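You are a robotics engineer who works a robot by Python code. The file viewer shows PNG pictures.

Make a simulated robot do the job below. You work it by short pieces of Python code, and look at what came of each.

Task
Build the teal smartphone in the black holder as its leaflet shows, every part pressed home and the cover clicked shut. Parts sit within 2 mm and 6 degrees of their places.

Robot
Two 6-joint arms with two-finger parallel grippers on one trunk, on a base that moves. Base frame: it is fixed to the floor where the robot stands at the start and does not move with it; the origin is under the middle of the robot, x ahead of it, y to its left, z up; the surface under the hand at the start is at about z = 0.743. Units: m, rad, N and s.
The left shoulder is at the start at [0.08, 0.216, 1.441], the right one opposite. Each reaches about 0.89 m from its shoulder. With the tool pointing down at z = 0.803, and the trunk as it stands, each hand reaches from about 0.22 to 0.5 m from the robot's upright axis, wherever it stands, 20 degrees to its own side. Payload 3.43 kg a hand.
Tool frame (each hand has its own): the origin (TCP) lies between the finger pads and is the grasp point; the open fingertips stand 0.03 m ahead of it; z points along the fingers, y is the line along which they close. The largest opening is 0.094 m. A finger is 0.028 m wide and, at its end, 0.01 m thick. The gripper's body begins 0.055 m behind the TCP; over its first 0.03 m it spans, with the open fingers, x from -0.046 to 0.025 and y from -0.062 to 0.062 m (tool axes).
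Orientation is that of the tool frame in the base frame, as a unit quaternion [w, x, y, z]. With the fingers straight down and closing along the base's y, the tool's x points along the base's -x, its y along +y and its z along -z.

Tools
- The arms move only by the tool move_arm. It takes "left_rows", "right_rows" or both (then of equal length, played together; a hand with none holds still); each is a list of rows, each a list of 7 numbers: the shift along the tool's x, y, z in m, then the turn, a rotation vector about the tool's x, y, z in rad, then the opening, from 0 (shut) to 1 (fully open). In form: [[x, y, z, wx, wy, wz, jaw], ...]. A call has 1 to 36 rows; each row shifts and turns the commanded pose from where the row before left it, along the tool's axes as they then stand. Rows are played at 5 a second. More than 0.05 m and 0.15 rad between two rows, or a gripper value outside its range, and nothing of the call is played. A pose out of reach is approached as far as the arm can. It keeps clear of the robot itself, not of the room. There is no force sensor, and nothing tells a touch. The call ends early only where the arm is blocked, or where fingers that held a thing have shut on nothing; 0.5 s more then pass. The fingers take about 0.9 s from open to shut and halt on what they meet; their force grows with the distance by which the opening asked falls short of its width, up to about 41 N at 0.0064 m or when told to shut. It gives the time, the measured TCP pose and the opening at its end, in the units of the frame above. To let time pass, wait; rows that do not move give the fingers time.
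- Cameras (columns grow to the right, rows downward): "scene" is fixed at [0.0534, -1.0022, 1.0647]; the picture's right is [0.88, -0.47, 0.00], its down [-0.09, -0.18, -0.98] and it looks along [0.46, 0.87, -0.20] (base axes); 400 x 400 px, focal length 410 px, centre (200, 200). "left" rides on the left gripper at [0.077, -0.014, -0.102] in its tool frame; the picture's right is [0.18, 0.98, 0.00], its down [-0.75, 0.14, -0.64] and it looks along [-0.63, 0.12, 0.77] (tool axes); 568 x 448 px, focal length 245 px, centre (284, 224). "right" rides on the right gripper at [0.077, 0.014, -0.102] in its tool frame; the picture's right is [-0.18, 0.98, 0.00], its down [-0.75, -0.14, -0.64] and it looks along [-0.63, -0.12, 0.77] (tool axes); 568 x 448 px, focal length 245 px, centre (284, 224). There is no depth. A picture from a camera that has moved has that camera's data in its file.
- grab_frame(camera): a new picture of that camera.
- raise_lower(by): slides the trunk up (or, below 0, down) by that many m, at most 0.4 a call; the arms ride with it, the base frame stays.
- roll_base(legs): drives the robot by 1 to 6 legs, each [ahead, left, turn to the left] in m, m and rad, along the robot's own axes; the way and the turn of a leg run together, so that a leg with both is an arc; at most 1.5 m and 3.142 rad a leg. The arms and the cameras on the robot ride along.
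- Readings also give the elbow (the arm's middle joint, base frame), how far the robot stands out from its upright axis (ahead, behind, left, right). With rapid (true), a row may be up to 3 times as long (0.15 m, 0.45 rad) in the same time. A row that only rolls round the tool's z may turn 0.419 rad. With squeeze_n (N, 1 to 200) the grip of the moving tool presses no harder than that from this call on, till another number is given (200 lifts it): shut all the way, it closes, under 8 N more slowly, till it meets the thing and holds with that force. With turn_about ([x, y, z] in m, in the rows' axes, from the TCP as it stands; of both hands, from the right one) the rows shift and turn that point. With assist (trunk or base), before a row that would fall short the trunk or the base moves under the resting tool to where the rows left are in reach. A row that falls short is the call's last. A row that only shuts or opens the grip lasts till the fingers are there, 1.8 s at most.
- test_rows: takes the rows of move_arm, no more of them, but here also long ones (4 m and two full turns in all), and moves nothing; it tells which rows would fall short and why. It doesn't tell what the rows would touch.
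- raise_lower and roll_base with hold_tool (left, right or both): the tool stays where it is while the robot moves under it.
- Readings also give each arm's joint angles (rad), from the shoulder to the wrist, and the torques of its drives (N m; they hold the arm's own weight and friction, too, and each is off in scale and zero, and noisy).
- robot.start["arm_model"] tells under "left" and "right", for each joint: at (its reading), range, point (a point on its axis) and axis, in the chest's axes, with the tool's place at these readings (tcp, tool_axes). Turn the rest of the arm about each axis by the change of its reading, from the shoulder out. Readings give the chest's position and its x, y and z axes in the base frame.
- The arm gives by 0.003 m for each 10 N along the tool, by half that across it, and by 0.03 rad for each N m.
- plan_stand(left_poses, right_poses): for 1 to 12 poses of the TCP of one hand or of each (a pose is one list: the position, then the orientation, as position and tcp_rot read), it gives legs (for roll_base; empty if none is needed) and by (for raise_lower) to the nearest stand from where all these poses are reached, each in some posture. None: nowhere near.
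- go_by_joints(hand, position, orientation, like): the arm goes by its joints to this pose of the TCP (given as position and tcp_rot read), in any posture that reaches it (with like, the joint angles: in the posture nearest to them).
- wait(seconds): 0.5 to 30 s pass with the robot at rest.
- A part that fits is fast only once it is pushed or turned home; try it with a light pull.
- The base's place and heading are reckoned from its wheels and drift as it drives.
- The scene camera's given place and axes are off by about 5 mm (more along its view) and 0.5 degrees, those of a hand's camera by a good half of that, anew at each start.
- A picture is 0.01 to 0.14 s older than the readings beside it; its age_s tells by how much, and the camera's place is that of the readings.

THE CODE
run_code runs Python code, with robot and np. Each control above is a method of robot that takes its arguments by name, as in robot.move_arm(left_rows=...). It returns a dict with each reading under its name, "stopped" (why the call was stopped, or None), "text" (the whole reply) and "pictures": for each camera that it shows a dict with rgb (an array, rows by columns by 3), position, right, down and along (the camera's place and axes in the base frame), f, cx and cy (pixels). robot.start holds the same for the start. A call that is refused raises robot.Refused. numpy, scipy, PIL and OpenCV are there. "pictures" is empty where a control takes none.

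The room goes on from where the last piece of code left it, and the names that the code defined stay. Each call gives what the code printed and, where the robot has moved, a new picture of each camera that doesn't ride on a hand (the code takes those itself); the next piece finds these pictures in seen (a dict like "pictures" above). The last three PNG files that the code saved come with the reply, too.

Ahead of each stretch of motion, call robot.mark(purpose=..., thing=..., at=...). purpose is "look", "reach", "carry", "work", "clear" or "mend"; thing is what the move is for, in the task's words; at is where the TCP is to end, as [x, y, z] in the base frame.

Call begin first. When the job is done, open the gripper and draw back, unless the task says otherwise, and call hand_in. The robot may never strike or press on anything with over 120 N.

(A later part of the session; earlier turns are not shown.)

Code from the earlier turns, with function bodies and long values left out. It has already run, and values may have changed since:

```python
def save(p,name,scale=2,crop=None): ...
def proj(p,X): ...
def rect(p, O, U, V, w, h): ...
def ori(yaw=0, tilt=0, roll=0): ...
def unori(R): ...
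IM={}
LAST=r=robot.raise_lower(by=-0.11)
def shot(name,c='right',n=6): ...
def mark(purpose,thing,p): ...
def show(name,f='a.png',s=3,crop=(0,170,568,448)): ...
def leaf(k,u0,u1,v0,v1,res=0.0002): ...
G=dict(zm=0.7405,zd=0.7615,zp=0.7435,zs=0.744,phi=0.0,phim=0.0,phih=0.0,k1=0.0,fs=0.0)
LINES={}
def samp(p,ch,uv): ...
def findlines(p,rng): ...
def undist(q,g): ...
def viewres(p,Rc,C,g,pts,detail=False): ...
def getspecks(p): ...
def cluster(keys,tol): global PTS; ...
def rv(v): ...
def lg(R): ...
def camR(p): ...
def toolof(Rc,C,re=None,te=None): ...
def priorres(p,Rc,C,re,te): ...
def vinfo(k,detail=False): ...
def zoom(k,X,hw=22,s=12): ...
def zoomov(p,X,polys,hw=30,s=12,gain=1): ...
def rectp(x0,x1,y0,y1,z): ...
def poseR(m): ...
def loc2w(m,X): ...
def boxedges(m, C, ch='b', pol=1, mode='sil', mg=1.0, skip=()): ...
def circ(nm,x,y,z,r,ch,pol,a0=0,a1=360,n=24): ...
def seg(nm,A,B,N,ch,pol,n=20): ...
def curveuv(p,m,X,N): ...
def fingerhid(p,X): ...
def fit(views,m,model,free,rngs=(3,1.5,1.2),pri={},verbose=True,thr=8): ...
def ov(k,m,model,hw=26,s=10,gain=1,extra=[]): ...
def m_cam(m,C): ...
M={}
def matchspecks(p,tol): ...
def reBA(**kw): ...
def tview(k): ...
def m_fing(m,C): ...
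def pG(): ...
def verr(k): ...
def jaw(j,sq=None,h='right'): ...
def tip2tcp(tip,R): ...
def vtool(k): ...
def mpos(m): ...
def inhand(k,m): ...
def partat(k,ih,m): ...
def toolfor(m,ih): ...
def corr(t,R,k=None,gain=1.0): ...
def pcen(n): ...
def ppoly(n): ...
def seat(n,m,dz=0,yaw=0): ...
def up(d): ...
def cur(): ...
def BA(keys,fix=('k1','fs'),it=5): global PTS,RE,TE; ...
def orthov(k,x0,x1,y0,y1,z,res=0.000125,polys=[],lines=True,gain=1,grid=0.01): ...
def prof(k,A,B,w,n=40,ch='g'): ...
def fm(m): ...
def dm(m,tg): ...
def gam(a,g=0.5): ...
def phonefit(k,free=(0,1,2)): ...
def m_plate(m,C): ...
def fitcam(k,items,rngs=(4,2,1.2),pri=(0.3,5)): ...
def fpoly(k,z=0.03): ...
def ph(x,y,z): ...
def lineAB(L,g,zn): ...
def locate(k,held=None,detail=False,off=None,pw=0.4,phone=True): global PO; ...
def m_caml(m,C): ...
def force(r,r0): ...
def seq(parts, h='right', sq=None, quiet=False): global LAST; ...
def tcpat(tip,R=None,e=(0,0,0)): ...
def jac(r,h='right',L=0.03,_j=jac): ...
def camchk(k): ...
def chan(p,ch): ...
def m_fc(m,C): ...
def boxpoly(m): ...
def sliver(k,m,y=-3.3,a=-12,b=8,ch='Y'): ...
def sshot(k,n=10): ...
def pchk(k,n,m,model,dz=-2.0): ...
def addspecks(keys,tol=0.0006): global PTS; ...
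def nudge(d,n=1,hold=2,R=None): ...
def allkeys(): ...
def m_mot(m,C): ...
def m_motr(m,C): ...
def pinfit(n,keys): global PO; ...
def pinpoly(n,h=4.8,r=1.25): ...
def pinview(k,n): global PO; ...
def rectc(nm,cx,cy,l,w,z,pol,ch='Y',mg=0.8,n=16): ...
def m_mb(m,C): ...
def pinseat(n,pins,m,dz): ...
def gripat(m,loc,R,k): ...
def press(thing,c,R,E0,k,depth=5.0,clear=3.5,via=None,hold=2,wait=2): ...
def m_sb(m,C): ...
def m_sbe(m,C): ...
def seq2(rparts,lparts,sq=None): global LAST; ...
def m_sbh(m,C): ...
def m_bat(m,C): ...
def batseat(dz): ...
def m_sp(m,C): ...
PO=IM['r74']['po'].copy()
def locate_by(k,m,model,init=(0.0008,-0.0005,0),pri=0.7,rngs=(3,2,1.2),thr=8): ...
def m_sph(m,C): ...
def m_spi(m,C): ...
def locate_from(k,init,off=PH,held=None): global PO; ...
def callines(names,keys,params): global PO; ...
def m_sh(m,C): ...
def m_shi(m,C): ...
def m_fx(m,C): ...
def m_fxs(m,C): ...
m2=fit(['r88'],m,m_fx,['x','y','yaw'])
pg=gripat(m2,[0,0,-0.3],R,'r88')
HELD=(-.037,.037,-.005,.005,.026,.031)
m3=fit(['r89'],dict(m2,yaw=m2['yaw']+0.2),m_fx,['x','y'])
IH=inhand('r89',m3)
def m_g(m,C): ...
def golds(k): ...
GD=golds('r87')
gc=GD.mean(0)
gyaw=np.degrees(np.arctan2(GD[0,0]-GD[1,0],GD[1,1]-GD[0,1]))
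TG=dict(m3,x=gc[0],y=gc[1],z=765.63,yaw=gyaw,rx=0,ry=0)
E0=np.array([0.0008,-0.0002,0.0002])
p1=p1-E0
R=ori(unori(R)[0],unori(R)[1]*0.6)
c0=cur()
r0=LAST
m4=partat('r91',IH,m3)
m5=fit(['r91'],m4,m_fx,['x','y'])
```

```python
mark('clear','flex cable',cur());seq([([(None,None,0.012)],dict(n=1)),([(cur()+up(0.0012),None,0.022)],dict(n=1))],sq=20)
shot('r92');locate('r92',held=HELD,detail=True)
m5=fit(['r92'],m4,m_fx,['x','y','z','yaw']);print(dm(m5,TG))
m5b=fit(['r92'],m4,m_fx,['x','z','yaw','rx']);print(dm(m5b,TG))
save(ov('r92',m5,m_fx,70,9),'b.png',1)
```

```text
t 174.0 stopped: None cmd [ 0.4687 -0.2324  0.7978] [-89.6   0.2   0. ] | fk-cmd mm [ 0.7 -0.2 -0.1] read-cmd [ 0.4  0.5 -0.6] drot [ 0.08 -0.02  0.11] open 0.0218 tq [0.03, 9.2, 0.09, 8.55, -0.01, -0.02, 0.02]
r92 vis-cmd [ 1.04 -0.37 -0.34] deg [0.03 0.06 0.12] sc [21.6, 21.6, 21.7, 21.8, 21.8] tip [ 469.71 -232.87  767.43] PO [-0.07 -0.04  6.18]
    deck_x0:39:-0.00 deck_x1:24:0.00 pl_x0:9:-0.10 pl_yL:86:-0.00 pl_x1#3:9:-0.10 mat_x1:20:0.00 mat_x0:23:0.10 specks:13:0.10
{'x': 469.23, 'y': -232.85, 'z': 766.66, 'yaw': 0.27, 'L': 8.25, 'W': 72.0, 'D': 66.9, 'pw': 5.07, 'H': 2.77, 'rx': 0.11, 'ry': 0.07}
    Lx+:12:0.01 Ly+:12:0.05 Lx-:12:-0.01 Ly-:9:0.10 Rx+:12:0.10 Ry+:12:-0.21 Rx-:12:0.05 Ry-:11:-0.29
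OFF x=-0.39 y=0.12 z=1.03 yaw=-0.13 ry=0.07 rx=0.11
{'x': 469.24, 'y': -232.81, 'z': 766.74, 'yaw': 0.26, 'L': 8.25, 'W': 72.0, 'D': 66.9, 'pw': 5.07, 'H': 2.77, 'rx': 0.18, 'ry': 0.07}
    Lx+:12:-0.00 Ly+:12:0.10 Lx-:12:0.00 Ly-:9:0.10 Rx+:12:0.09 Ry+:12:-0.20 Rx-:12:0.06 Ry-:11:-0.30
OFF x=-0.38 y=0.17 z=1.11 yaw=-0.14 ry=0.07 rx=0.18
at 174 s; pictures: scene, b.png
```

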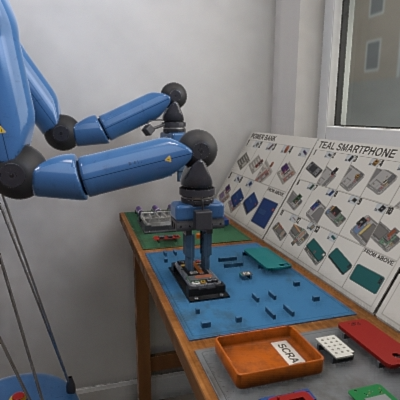

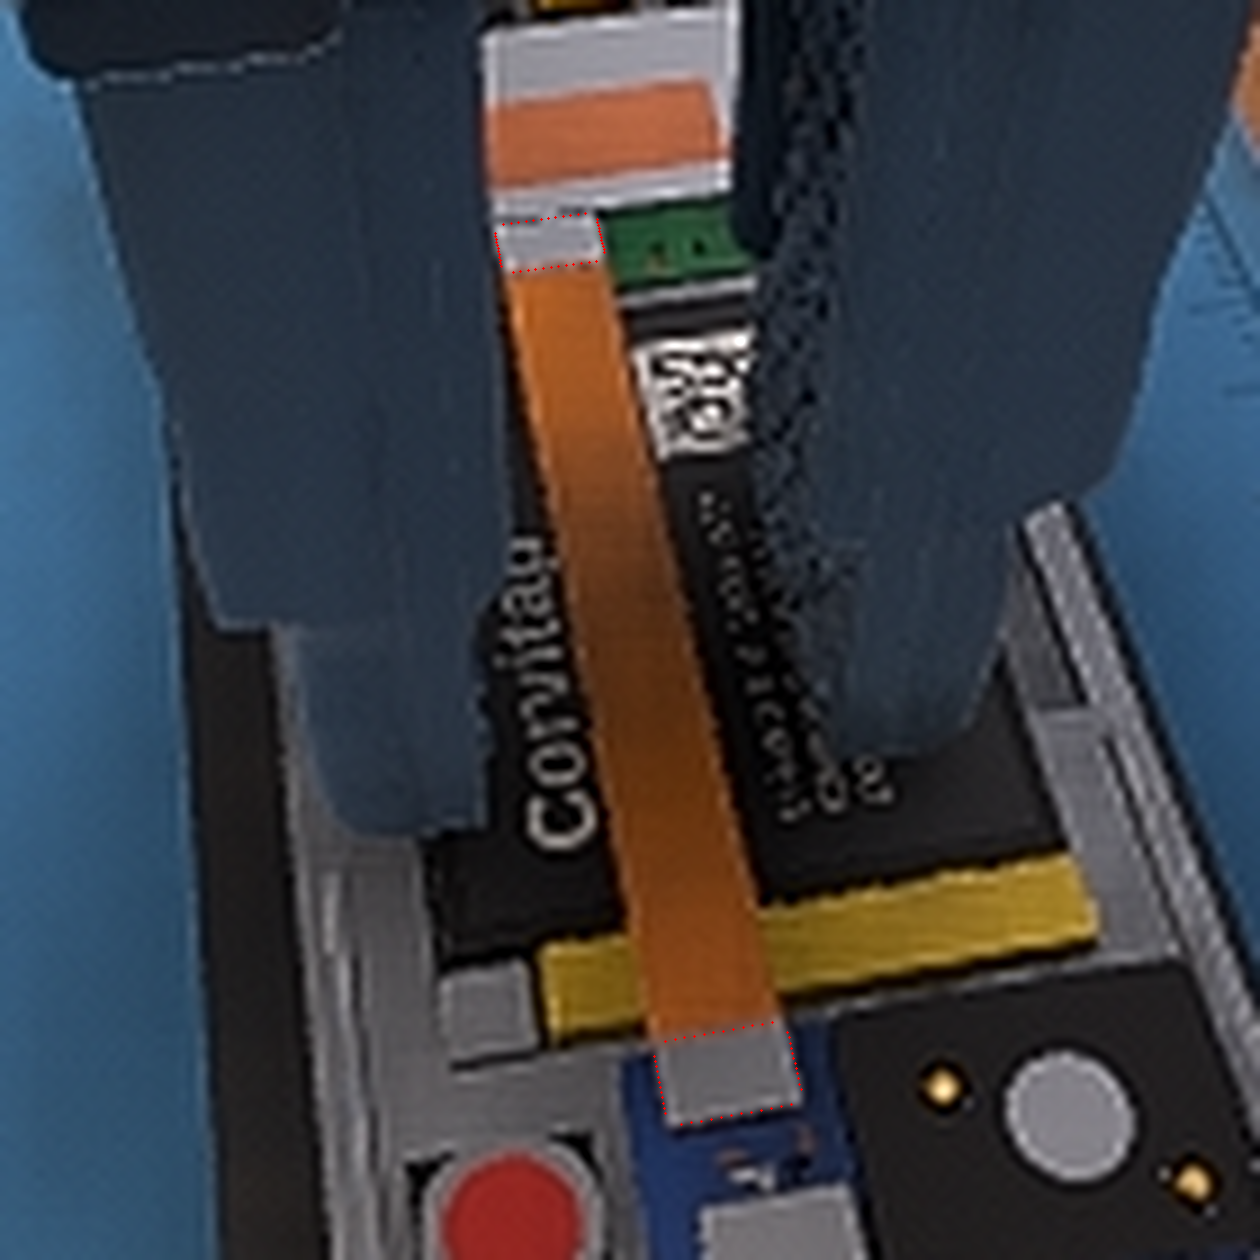

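```python
E0=np.array([0.001,-0.0003,0.0]);R=ori(-89.6)
press('flex cable',[469.5,-232.8,768.1],R,E0,'r93',depth=6,clear=5.0,wait=1)
m6=fit(['r93'],m5,m_fx,['x','z']);print(dm(m6,TG))
save(ov('r93',m6,m_fx,70,9),'b.png',1)
```

```text
t 177.2 stopped: None cmd [ 0.4685 -0.2325  0.7921] [-89.6  -0.    0. ] | fk-cmd mm [ 2.  -1.5  5. ] read-cmd [1.3 0.  4.8] drot [-0.22 -0.27  0.02] open 0.0001 tq [-0.24, 5.33, 0.17, 3.51, 0.23, 0.49, 0.01]
force [-2.5 -0.7 16.5]
r93 vis-cmd [ 1.63 -1.11  6.02] deg [-0.3  -0.12  0.07] sc [21.5, 24.7, 24.5, 24.7, 24.5] tip [ 470.19 -233.76  768.12] PO [-0.04 -0.12  5.57]
    deck_x0:55:-0.00 deck_x1:46:-0.00 pl_x0:10:-0.10 pl_yL:86:-0.00 pl_x1#3:9:-0.00 mat_x1:21:0.00 mat_x0:28:0.10 nt_yL:4:0.05 nt_yL#2:4:-0.00 specks:15:0.11
{'x': 469.72, 'y': -232.85, 'z': 765.39, 'yaw': 0.27, 'L': 8.25, 'W': 72.0, 'D': 66.9, 'pw': 5.07, 'H': 2.77, 'rx': 0.11, 'ry': 0.07}
    Lx+:12:-0.04 Ly+:12:0.03 Lx-:12:-0.00 Ly-:10:0.22
OFF x=0.10 y=0.12 z=-0.24 yaw=-0.13 ry=0.07 rx=0.11
at 177 s; pictures: scene, b.png
```

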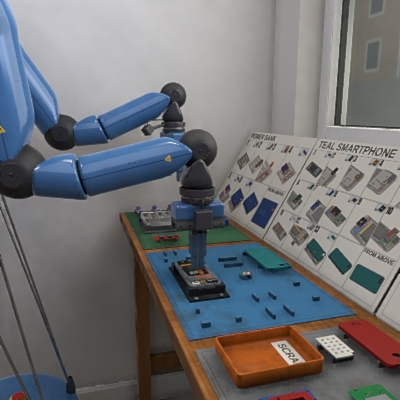

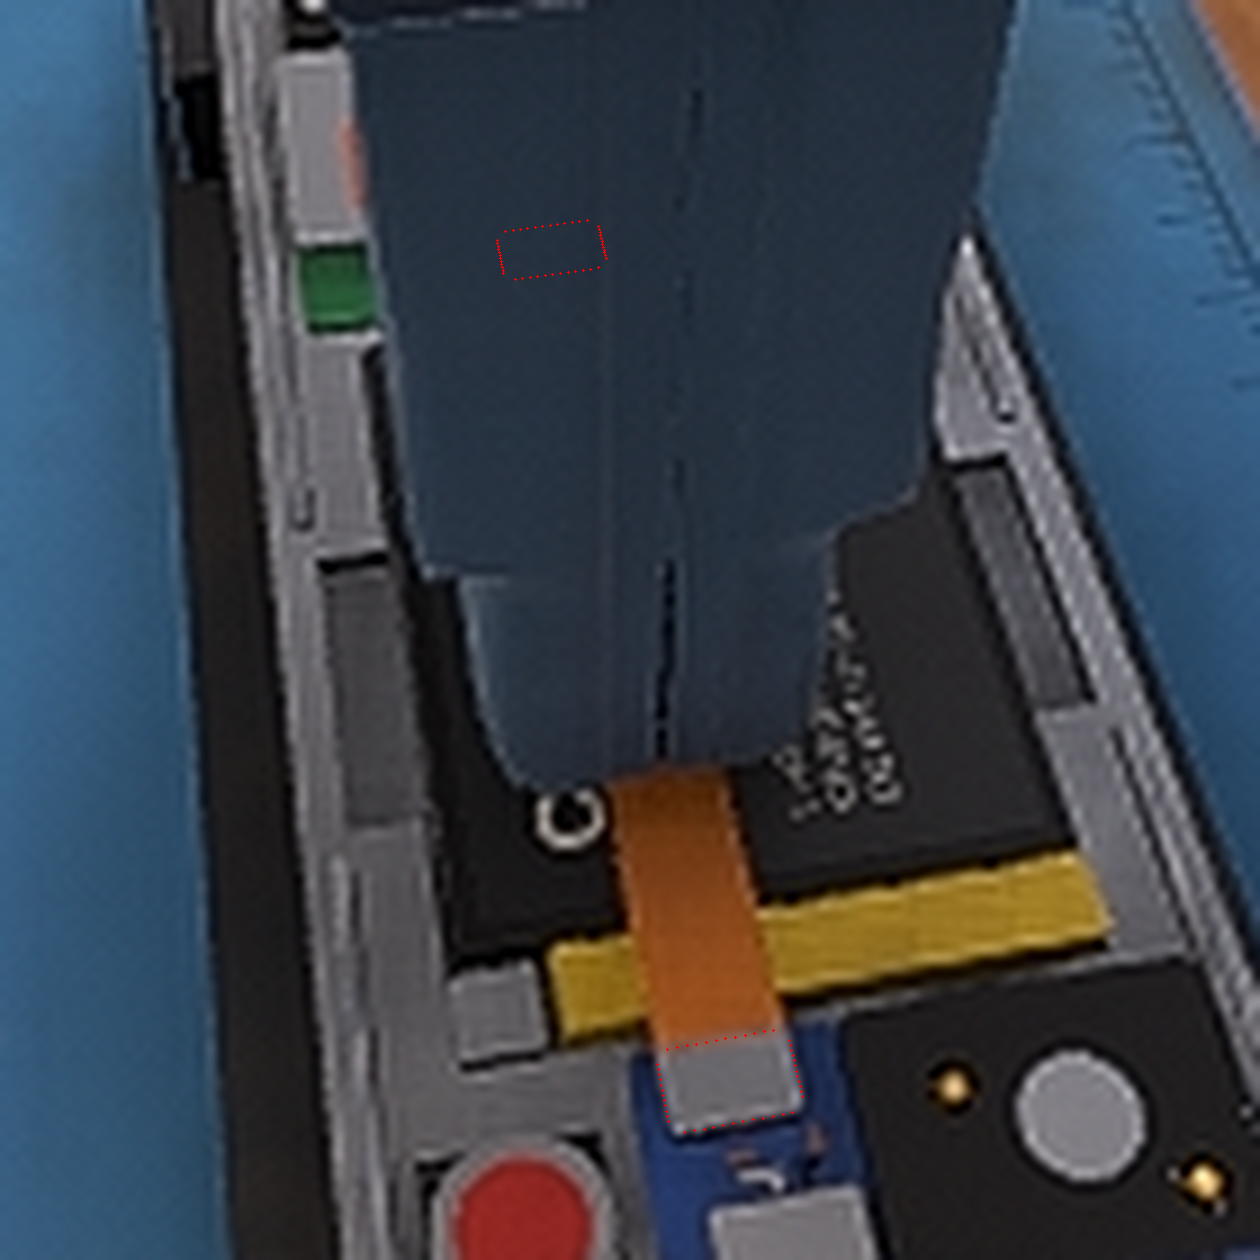

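```python
M['fx_placed']=m6
def best(X,n=40):
    L=[]
    for k in allkeys():
        p=IM[k];uv=proj(p,X[None]);d=np.linalg.norm(p['position']-X)
        if (uv[0,0]>15)&(uv[0,0]<553)&(uv[0,1]>15)&(uv[0,1]<433)&~fingerhid(p,X[None])[0] and (X-p['position'])@p['along']>0: L.append((round(float(d),3),k,(p['position']-X).round(2).tolist()))
    return sorted(L)[:n]
X=np.array([0.563,-0.254,0.7535])
for l in best(X,60): print(l)
ks=['r82','r81','r88','r91','r84','r2']
save(np.vstack([np.hstack([zoom(k,X,35,8) for k in ks[:3]]),np.hstack([zoom(k,X,35,8) for k in ks[3:6]])]),'a.png',1)
print()
for l in best(np.array([0.4355,-0.278,0.7635]),100):
    if l[2][0]<0.01: print(l)
```

```text
(0.129, 'r82', [0.01, 0.03, 0.12])
(0.134, 'r81', [0.01, 0.03, 0.13])
(0.165, 'r89', [0.1, -0.01, 0.13])
(0.166, 'r14', [-0.07, 0.03, 0.15])
(0.167, 'r11', [-0.07, 0.03, 0.15])
(0.167, 'r13', [-0.07, 0.03, 0.15])
(0.167, 'r17', [-0.07, 0.03, 0.15])
(0.167, 'r18', [-0.07, 0.03, 0.15])
(0.167, 'r20', [-0.07, 0.03, 0.15])
(0.167, 'r21', [-0.07, 0.03, 0.15])
(0.167, 'r23', [-0.07, 0.03, 0.15])
(0.167, 'r24', [-0.07, 0.03, 0.15])
(0.167, 'r26', [-0.07, 0.03, 0.15])
(0.168, 'r25', [-0.07, 0.03, 0.15])
(0.169, 'r15', [-0.07, 0.03, 0.15])
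(0.169, 'r19', [-0.07, 0.03, 0.15])
(0.169, 'r22', [-0.07, 0.03, 0.15])
(0.17, 'r88', [0.1, -0.02, 0.14])
(0.178, 'r84', [-0.08, 0.05, 0.15])
(0.178, 'r85', [-0.08, 0.05, 0.15])
(0.179, 'r58', [-0.08, 0.06, 0.15])
(0.179, 'r59', [-0.08, 0.06, 0.15])
(0.18, 'r86', [-0.08, 0.05, 0.15])
(0.181, 'r57', [-0.08, 0.06, 0.15])
(0.181, 'r60', [-0.09, 0.06, 0.15])
(0.182, 'r83', [-0.08, 0.06, 0.15])
(0.193, 'r87', [-0.08, 0.05, 0.17])
(0.196, 'r91', [-0.08, 0.1, 0.15])
(0.196, 'r92', [-0.08, 0.1, 0.15])
(0.196, 'r93', [-0.08, 0.1, 0.15])
(0.197, 'r72', [-0.08, 0.1, 0.15])
(0.197, 'r73', [-0.08, 0.1, 0.15])
(0.198, 'r74', [-0.08, 0.1, 0.15])
(0.198, 'r90', [-0.08, 0.1, 0.15])
(0.199, 'r70', [-0.08, 0.1, 0.15])
(0.199, 'r71', [-0.08, 0.1, 0.15])
(0.221, 'r2', [-0.13, -0.03, 0.18])
(0.222, 'r79', [-0.1, 0.13, 0.15])
(0.223, 'r78', [-0.1, 0.13, 0.15])
(0.223, 'r80', [-0.1, 0.13, 0.15])
(0.224, 'r77', [-0.1, 0.13, 0.15])
(0.224, 'r8', [0.0, -0.11, 0.2])
(0.228, 'r3', [-0.11, 0.1, 0.18])
(0.305, 'r76', [-0.09, 0.29, 0.06])
(0.406, 'r0', [-0.24, -0.07, 0.32])

(0.15, 'r40', [-0.05, -0.08, 0.12])
(0.151, 'r33', [-0.06, -0.01, 0.14])
(0.151, 'r36', [-0.06, -0.01, 0.14])
(0.152, 'r32', [-0.06, -0.01, 0.14])
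(0.152, 'r34', [-0.06, -0.01, 0.14])
(0.152, 'r35', [-0.06, -0.01, 0.14])
(0.152, 'r38', [-0.06, -0.01, 0.14])
(0.153, 'r31', [-0.06, -0.01, 0.14])
(0.153, 'r37', [-0.06, -0.01, 0.14])
(0.154, 'r30', [-0.06, -0.01, 0.14])
(0.154, 'r39', [-0.05, -0.08, 0.12])
(0.158, 'r41', [-0.07, -0.01, 0.14])
(0.161, 'r45', [-0.07, -0.0, 0.14])
(0.167, 'r2', [-0.0, -0.01, 0.17])
(0.168, 'r54', [-0.03, 0.1, 0.13])
(0.173, 'r51', [-0.03, 0.1, 0.14])
(0.173, 'r52', [-0.03, 0.1, 0.14])
(0.173, 'r53', [-0.03, 0.1, 0.14])
(0.174, 'r49', [-0.03, 0.1, 0.14])
(0.174, 'r50', [-0.03, 0.1, 0.14])
(0.175, 'r28', [-0.09, -0.08, 0.13])
(0.177, 'r67', [-0.04, 0.1, 0.14])
(0.178, 'r27', [-0.09, -0.08, 0.13])
(0.179, 'r66', [-0.06, 0.1, 0.14])
(0.18, 'r65', [-0.06, 0.1, 0.14])
(0.184, 'r46', [-0.07, 0.08, 0.15])
(0.184, 'r64', [-0.06, 0.1, 0.14])
(0.188, 'r29', [-0.09, -0.07, 0.15])
(0.229, 'r48', [-0.08, 0.17, 0.13])
(0.231, 'r47', [-0.08, 0.17, 0.13])
(0.235, 'r1', [-0.11, -0.04, 0.2])
(0.334, 'r0', [-0.11, -0.04, 0.31])
at 177 s; pictures: a.png
```

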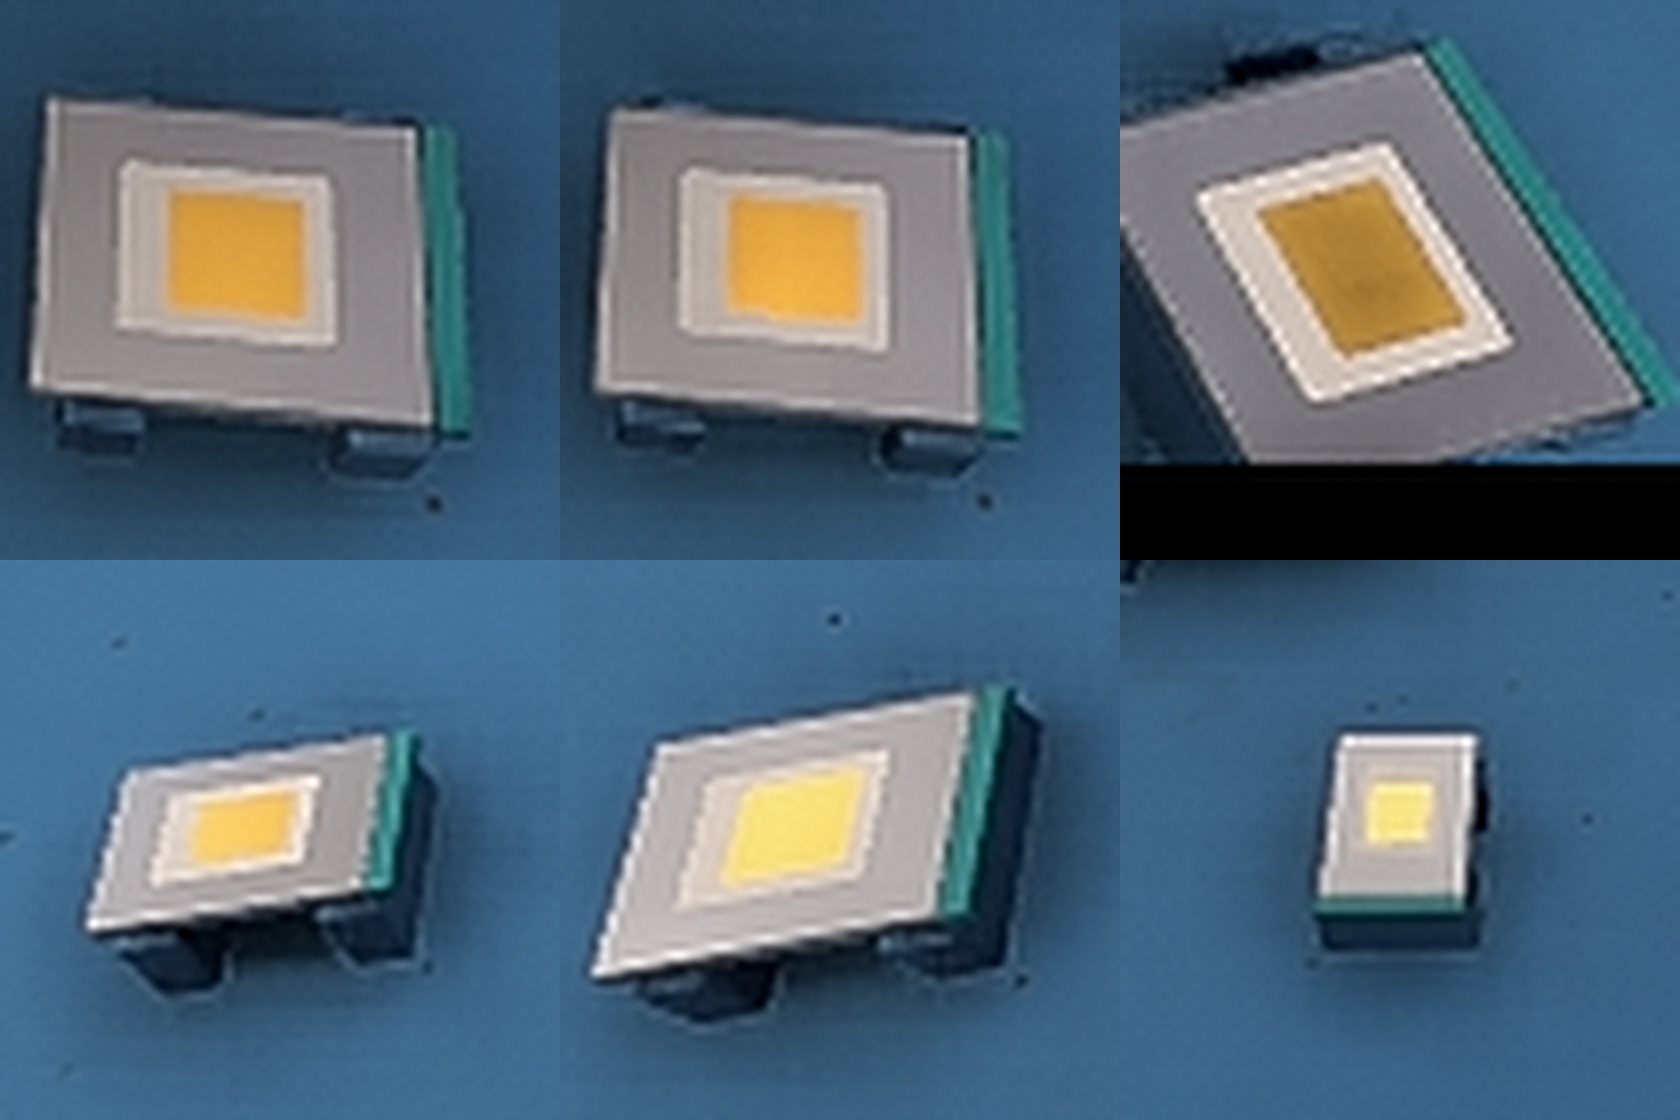

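```python
Xs=np.array([0.4385,-0.278,0.7635])
ks=['r40','r33','r41','r45','r28','r66']
save(np.vstack([np.hstack([gam(zoom(k,Xs,35,8)) for k in ks[:3]]),np.hstack([gam(zoom(k,Xs,35,8)) for k in ks[3:6]])]),'a.png',1)
ks=['r82','r81','r88','r91','r84','r2']
save(np.vstack([np.hstack([orthov(k,0.545,0.585,-0.275,-0.235,0.7537,res=0.00008,lines=False) for k in ks[i:i+3]]) for i in(0,3)]),'b.png',1)
save(leaf('r4',0.10,0.185,0.205,0.29,0.00008),'c.png',1)
```

```text
at 177 s; pictures: a.png, b.png, c.png
```

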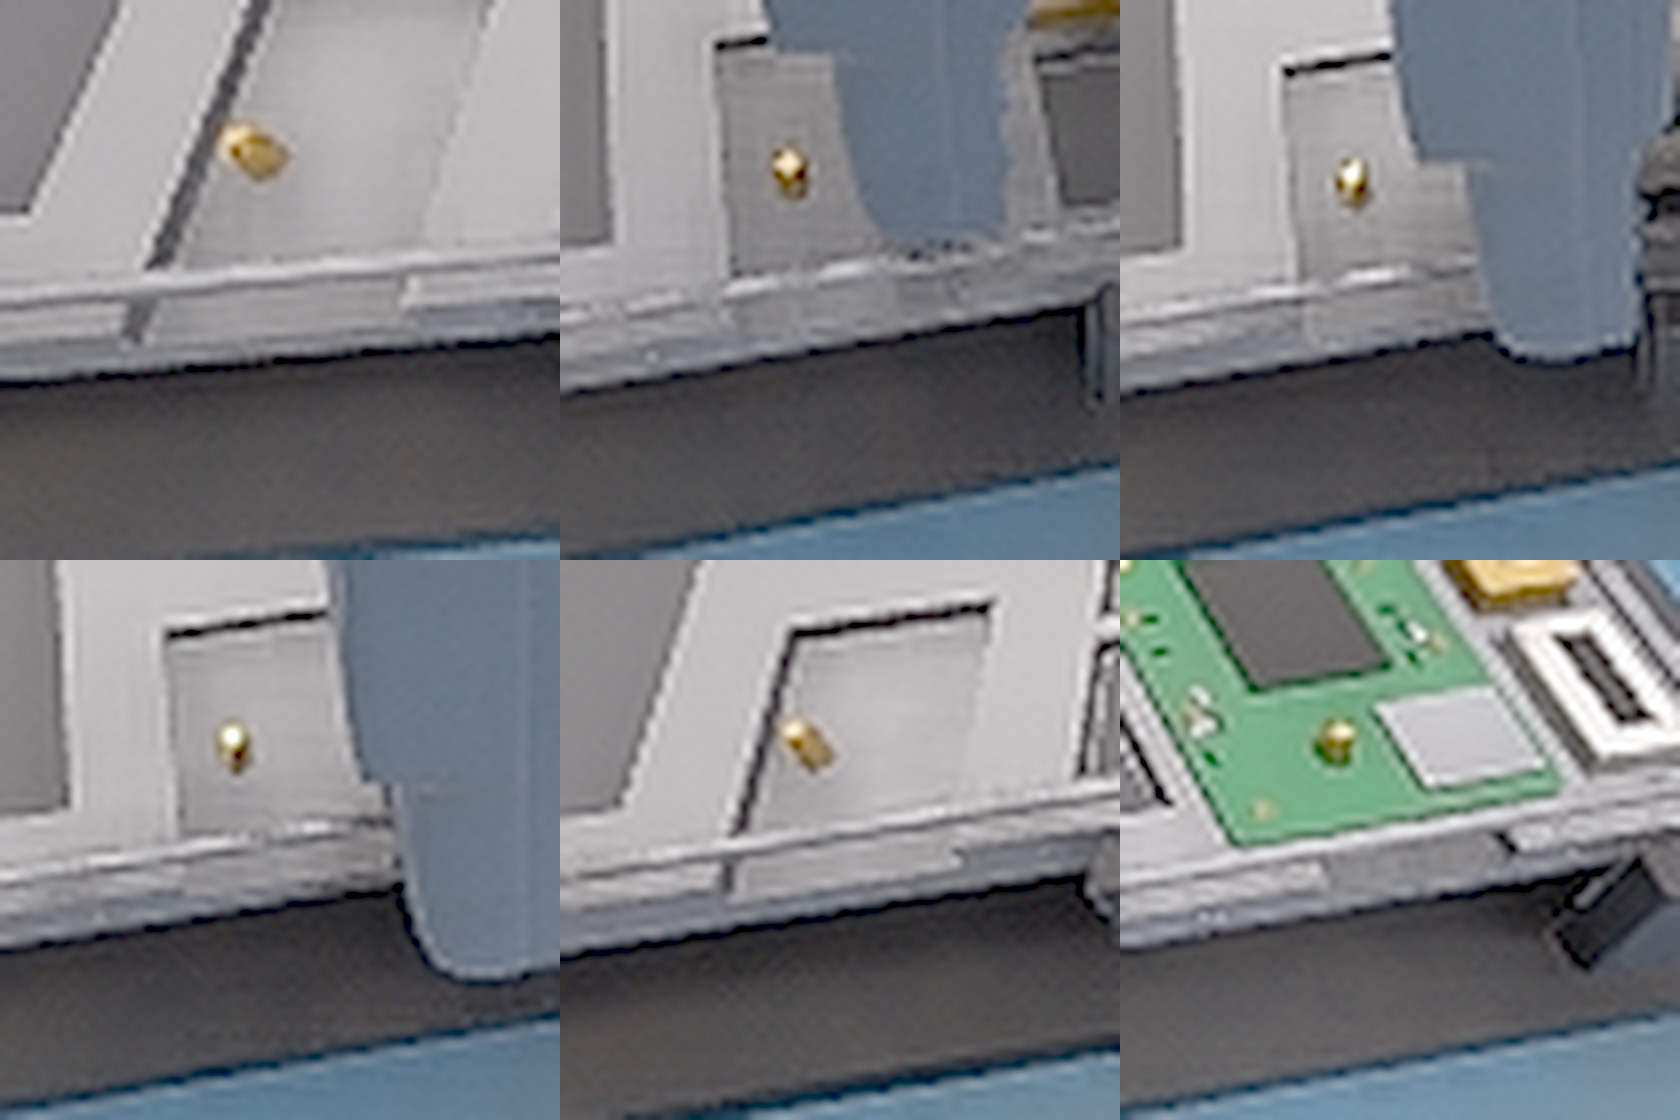

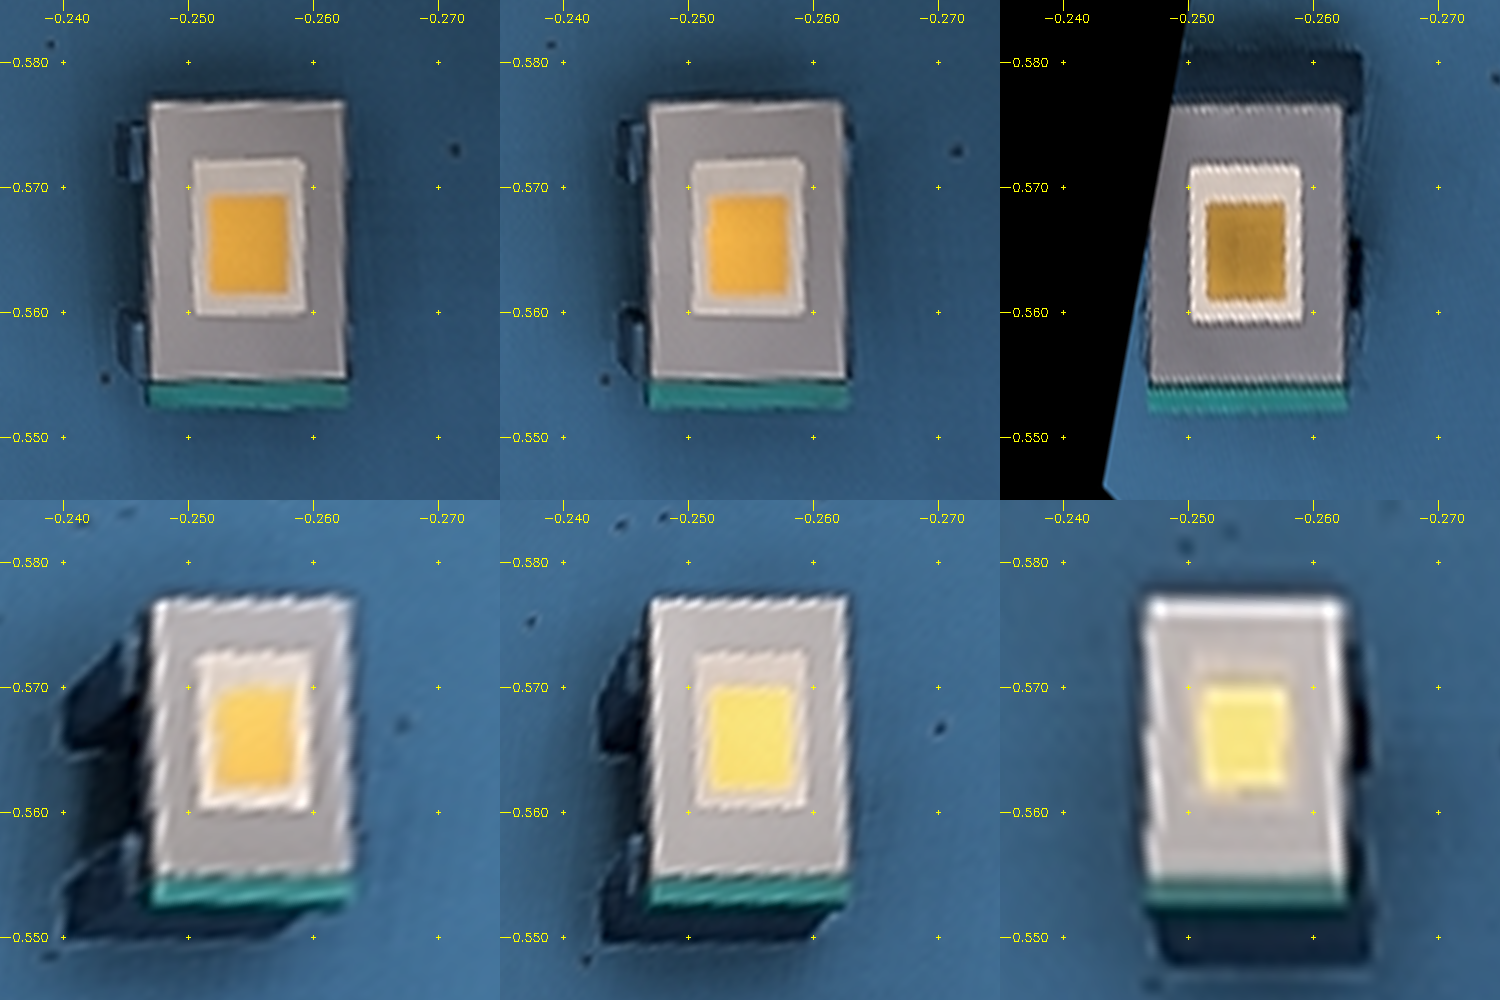

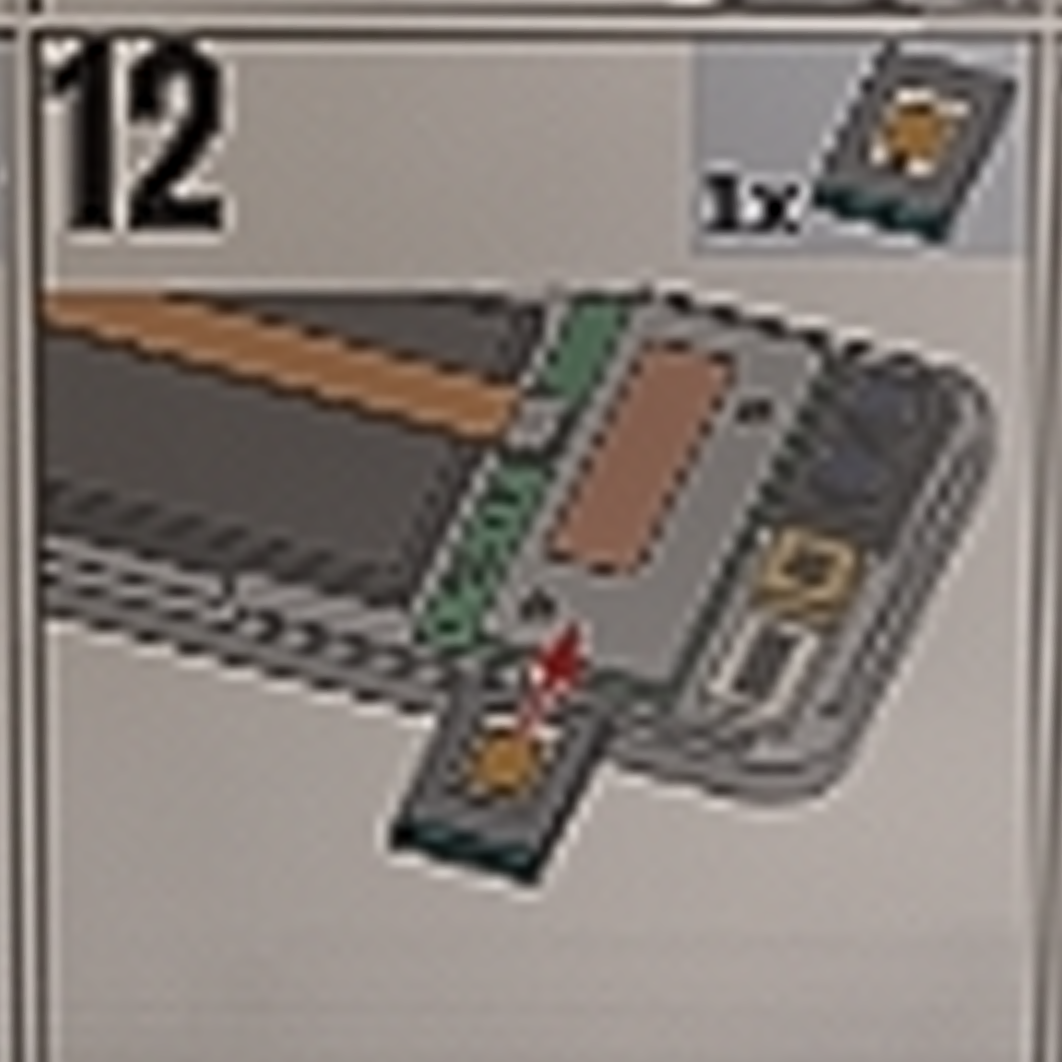

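```python
def m_sim(m,C):
    e=boxedges(m,C,ch='Y',pol=-1,mode='top',mg=2.5,skip=('x0',));xb=-m['L']/2+m['tw']
    return e+seg('tb',[xb,-6.5,m['H']],[xb,6.5,m['H']],[-1,0,0],'Y',-1)+rectc('c',m['cx'],0,m['cl'],m['cw'],m['H']+m['ch'],-1)
m=dict(x=564.7,y=-254.7,z=752.15,yaw=0.2,L=24.2,W=15.6,H=1.7,tw=2.0,cx=1.0,cl=12.3,cw=8.8,ch=0.3,rx=0,ry=0)
V=['r82','r81','r88','r89','r84','r13','r2','r91','r8']
m=fit(V,m,m_sim,['x','y','yaw','L','W','H','cx','cl','cw','ch'],rngs=(2,1.5,1.2));M['sim']=m
def m_teal(m,C): return seg('t0',[-m['L']/2-m['te'],-6.5,m['th'] if C[0]>0.553 else m['tb']],[-m['L']/2-m['te'],6.5,m['th'] if C[0]>0.553 else m['tb']],[-1,0,0],'g',-1)
q=fit(V,dict(m,te=0,th=1.7,tb=0),m_teal,['te','th','tb'],rngs=(1.5,1.2),thr=4)
save(np.vstack([np.hstack([gam(zoom(k,X+[-0.008,0.006,-0.001],14,20)) for k in('r13','r84','r79')]),np.hstack([gam(zoom(k,X+[0,0.00,-0.001],20,14)) for k in('r76','r8','r3')])]),'a.png',1)
save(np.hstack([ov(k,m,m_sim,28,10,extra=boxpoly(m)[1:]) for k in('r13','r82','r91')]),'b.png',1)
print({k:v for k,v in LINES.items() if k.startswith('sim')});print(ppoly('sim')*1e3,ppoly('deck')*1e3,PO)
```

```text
{'x': 564.86, 'y': -254.71, 'z': 752.15, 'yaw': 0.39, 'L': 24.04, 'W': 15.48, 'H': 1.97, 'tw': 2.0, 'cx': 1.27, 'cl': 12.35, 'cw': 8.81, 'ch': 0.38, 'rx': 0.0, 'ry': 0.0}
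    x1:24:0.10 yL:23:0.01 yR:24:-0.09 tb:20:-0.05 cx+:16:-0.04 cy+:16:0.05 cx-:16:-0.01 cy-:16:-0.09
    x1:24:-0.00 yL:24:0.02 yR:24:-0.09 tb:20:0.00 cx+:16:-0.04 cy+:16:0.10 cx-:16:0.09 cy-:16:-0.15
    x1:23:0.09 yL:9:-0.46 yR:24:-0.08 tb:20:0.10 cx+:16:0.04 cy+:16:-0.04 cx-:16:0.00 cy-:16:0.10
    x1:22:0.05 yL:5:-0.67 yR:22:-0.08 tb:20:0.01 cx+:16:0.09 cy+:16:-0.09 cx-:16:-0.10 cy-:16:0.09
    x1:24:-0.10 yL:24:0.01 yR:24:0.11 tb:20:-0.10 cx+:16:-0.08 cy+:16:-0.01 cx-:16:-0.07 cy-:16:0.06
    x1:24:-0.10 yL:24:-0.09 yR:24:0.06 tb:20:-0.20 cx+:16:-0.03 cy+:16:-0.01 cx-:16:-0.12 cy-:16:0.05
    x1:24:-0.10 yL:24:0.20 yR:24:0.01 tb:20:0.20 cx+:16:1.01 cy+:14:-0.50 cx-:4:-0.56 cy-:9:-0.90
    x1:24:-0.10 yL:24:0.10 yR:24:0.30 tb:20:-0.00 cx+:16:0.01 cy+:16:-0.01 cx-:16:-0.12 cy-:16:0.16
    x1:24:-0.00 yL:22:0.41 yR:22:0.11 cx+:16:-0.19 cy+:16:0.26 cx-:16:0.29 cy-:16:-0.21
{'x': 564.86, 'y': -254.71, 'z': 752.15, 'yaw': 0.39, 'L': 24.04, 'W': 15.48, 'H': 1.97, 'tw': 2.0, 'cx': 1.27, 'cl': 12.35, 'cw': 8.81, 'ch': 0.38, 'rx': 0.0, 'ry': 0.0, 'te': 0.24, 'th': 2.19, 'tb': 2.0}
    t0:20:-0.02
    t0:20:0.08
    t0:20:-0.02
    t0:20:-0.03
    t0:20:-0.08
    t0:20:-0.08
    t0:20:0.31
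    t0:20:-0.09
    
{'sim_x1': {'c': 'sim_x1', 'ax': 0, 'a': -0.285, 'b': -0.2717, 'z': 'zd', 'pol': 1, 'phi': 'phi', 'z2': None, 'out': 0, 'kind': 'edge', 'ch': 'g', 'grp': 'sim'}, 'sim_yL': {'c': 'sim_yL', 'ax': 1, 'a': 0.441, 'b': 0.4585, 'z': 'zd', 'pol': 1, 'phi': 'phi', 'z2': None, 'out': 0, 'kind': 'edge', 'ch': 'g', 'grp': 'sim'}, 'sim_yR': {'c': 'sim_yR', 'ax': 1, 'a': 0.441, 'b': 0.4585, 'z': 'zd', 'pol': -1, 'phi': 'phi', 'z2': None, 'out': 0, 'kind': 'edge', 'ch': 'g', 'grp': 'sim'}}
Traceback (most recent call last):
  File "code107", line 11, in <module>
    print({k:v for k,v in LINES.items() if k.startswith('sim')});print(ppoly('sim')*1e3,ppoly('deck')*1e3,PO)
                                                                       ~~~~~^^^^^^^
  File "code21", line 18, in ppoly
    def ppoly(n): return np.array([ph(*X) for X in rectp(G[n+'_x0'],G[n+'_x1'],G[n+'_yR'],G[n+'_yL'],G['zd'])])
                                                         ~^^^^^^^^^
KeyError: 'sim_x0'
at 177 s; pictures: a.png, b.png
```

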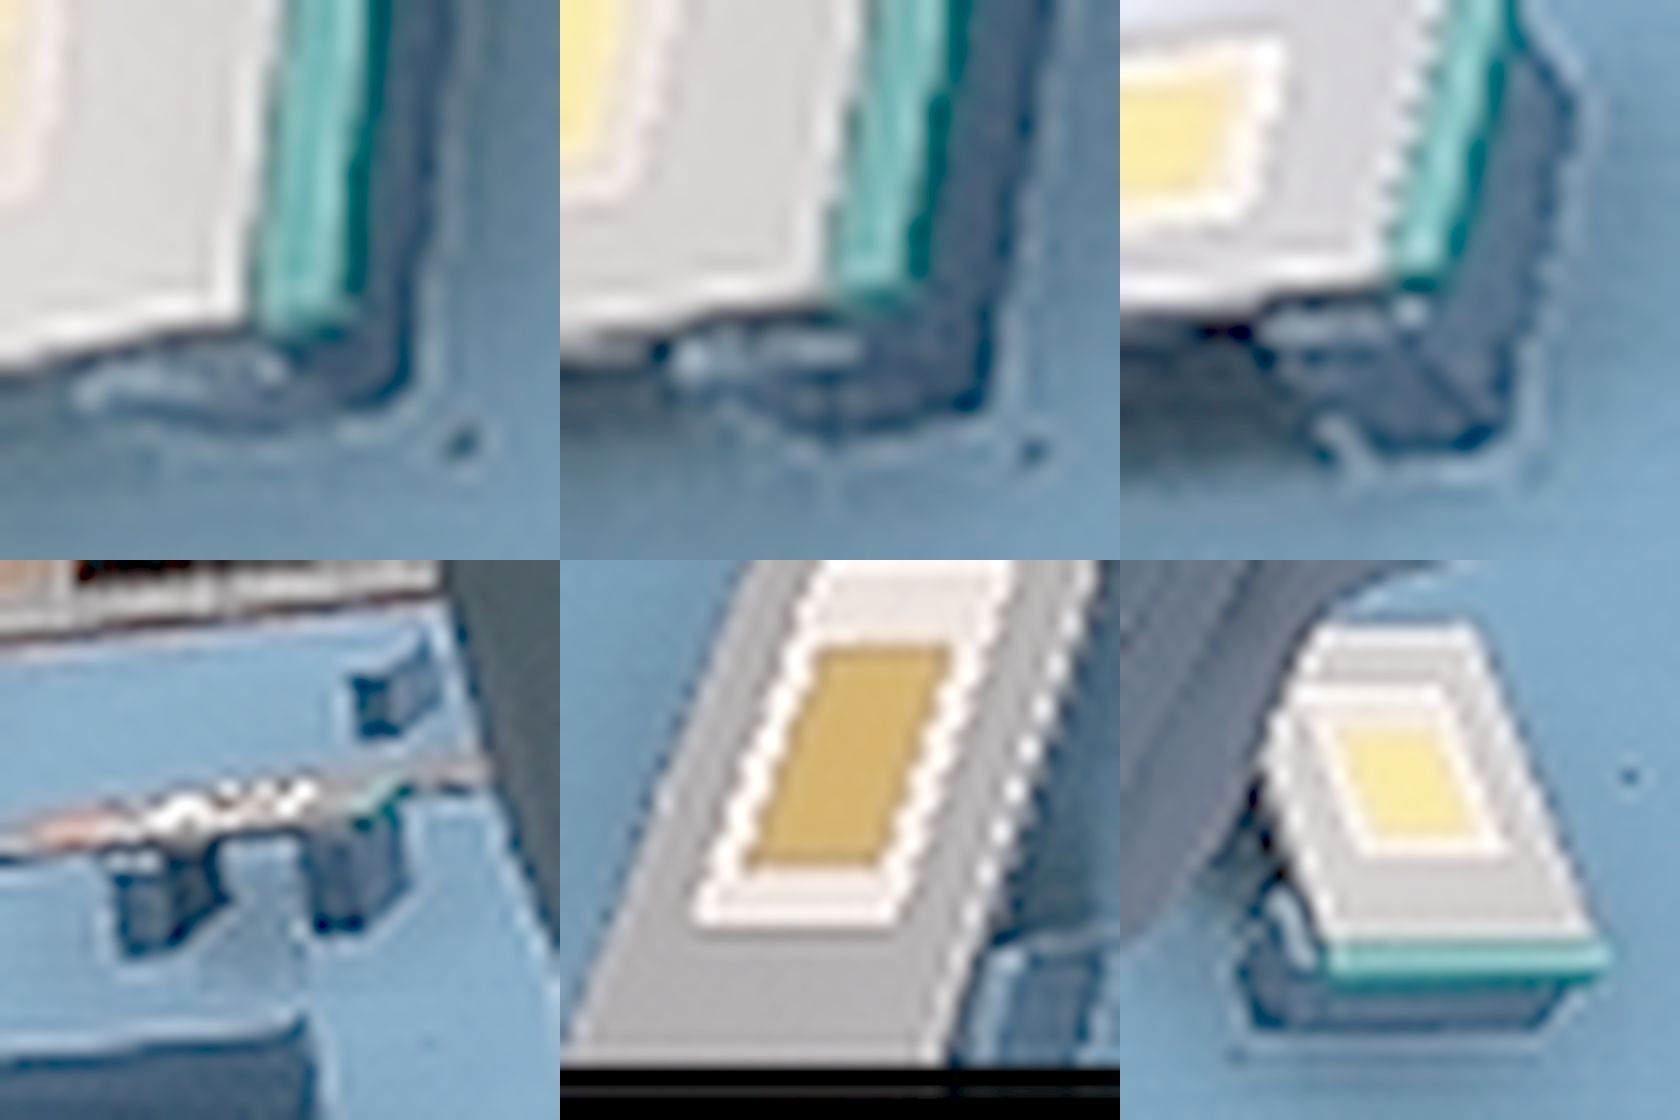

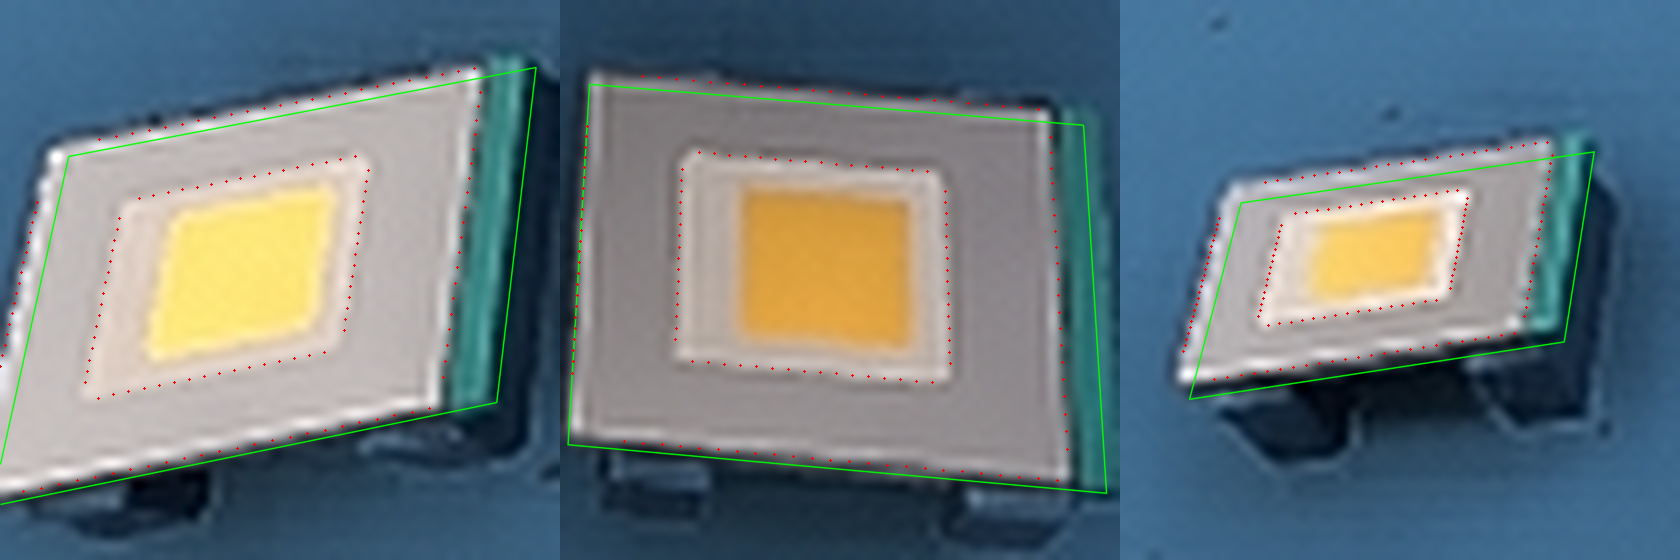

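```python
print({k:round(v*1e3,2) for k,v in G.items() if k.startswith(('sim','deck','z'))})
def m_rail(m,C):
    o=[]
    for nm,xa,xb in(('n',555.7,559.2),('f',571.2,574.6)):
        o+=seg(nm+'t',[xa,m['ye'],m['zt']],[xb,m['ye'],m['zt']],[0,1,0],'Y',-1,10)+seg(nm+'b',[xa,m['ye'],743.6],[xb,m['ye'],743.6],[0,1,0],'Y',1,10)
    return o
q=fit(['r82','r81','r91','r92','r93','r79','r78','r80','r84','r72','r70'],dict(x=0,y=0,z=0,yaw=0,ye=-245.7,zt=752.3),m_rail,['ye','zt'],rngs=(1.5,1.2),thr=4)
ims=[]
for k in('r91','r79','r76','r84'):
    a=gam(rect(IM[k],np.array([0.580,q['ye']*1e-3,0.758]),np.array([-0.00004,0,0]),np.array([0,0,-0.00004]),800,400)).copy()
    b=gam(rect(IM[k],np.array([0.580,-0.24697,0.758]),np.array([-0.00004,0,0]),np.array([0,0,-0.00004]),800,400)).copy()
    for z in(754.12,752.15,743.6):
        for im in(a,b): im[int((758-z)/0.04),::8]=(255,0,0)
    ims.append(np.hstack([a,b]))
save(np.vstack(ims),'a.png',1)
ims=[]
for k in('r2','r3','r13','r84'):
    a=gam(rect(IM[k],np.array([0.55284,-0.242,0.758]),np.array([0,-0.00004,0]),np.array([0,0,-0.00004]),650,400)).copy()
    for z in(754.12,752.15,743.6): a[int((758-z)/0.04),::8]=(255,0,0)
    ims.append(a)
save(np.vstack([np.hstack(ims[:2]),np.hstack(ims[2:])]),'b.png',1)
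```

```text
{'zm': np.float64(743.6), 'zd': np.float64(764.43), 'zp': np.float64(747.17), 'zs': np.float64(744.0), 'sim_x1': np.float64(460.18), 'sim_yL': np.float64(-270.03), 'sim_yR': np.float64(-286.52), 'deck_x0': 435.32, 'deck_x1': np.float64(494.48), 'deck_yL': np.float64(-180.35), 'deck_yR': np.float64(-310.32), 'zb': np.float64(759.43)}
{'x': 0.0, 'y': 0.0, 'z': 0.0, 'yaw': 0.0, 'ye': -245.91, 'zt': 751.84}
    nt:10:0.26 nb:9:0.32 ft:10:0.56 fb:10:0.72
    nt:10:-0.49 nb:9:0.22 ft:8:0.56 fb:10:0.47
    nt:10:-0.11 nb:10:-0.34 ft:10:-0.06 fb:10:-0.09
    nt:10:0.04 nb:10:-0.19 ft:10:-0.01 fb:10:-0.14
    nt:10:-0.06 nb:10:-0.24 ft:10:0.14 fb:10:-0.09
    nt:10:-0.02 nb:10:-0.29 ft:10:0.08 fb:10:-0.19
    nt:10:-0.02 nb:10:-0.24 ft:10:-0.07 fb:10:-0.19
    nt:10:-0.01 nb:10:-0.29 ft:10:-0.12 fb:10:-0.09
    nt:10:-0.00 nb:10:-0.14 ft:9:0.30 fb:10:0.11
    nt:10:0.04 nb:10:-0.24 ft:10:-0.01 fb:10:0.01
    nt:10:-0.01 nb:9:-0.19 ft:10:0.04 fb:10:-0.04
at 177 s; pictures: a.png, b.png
```

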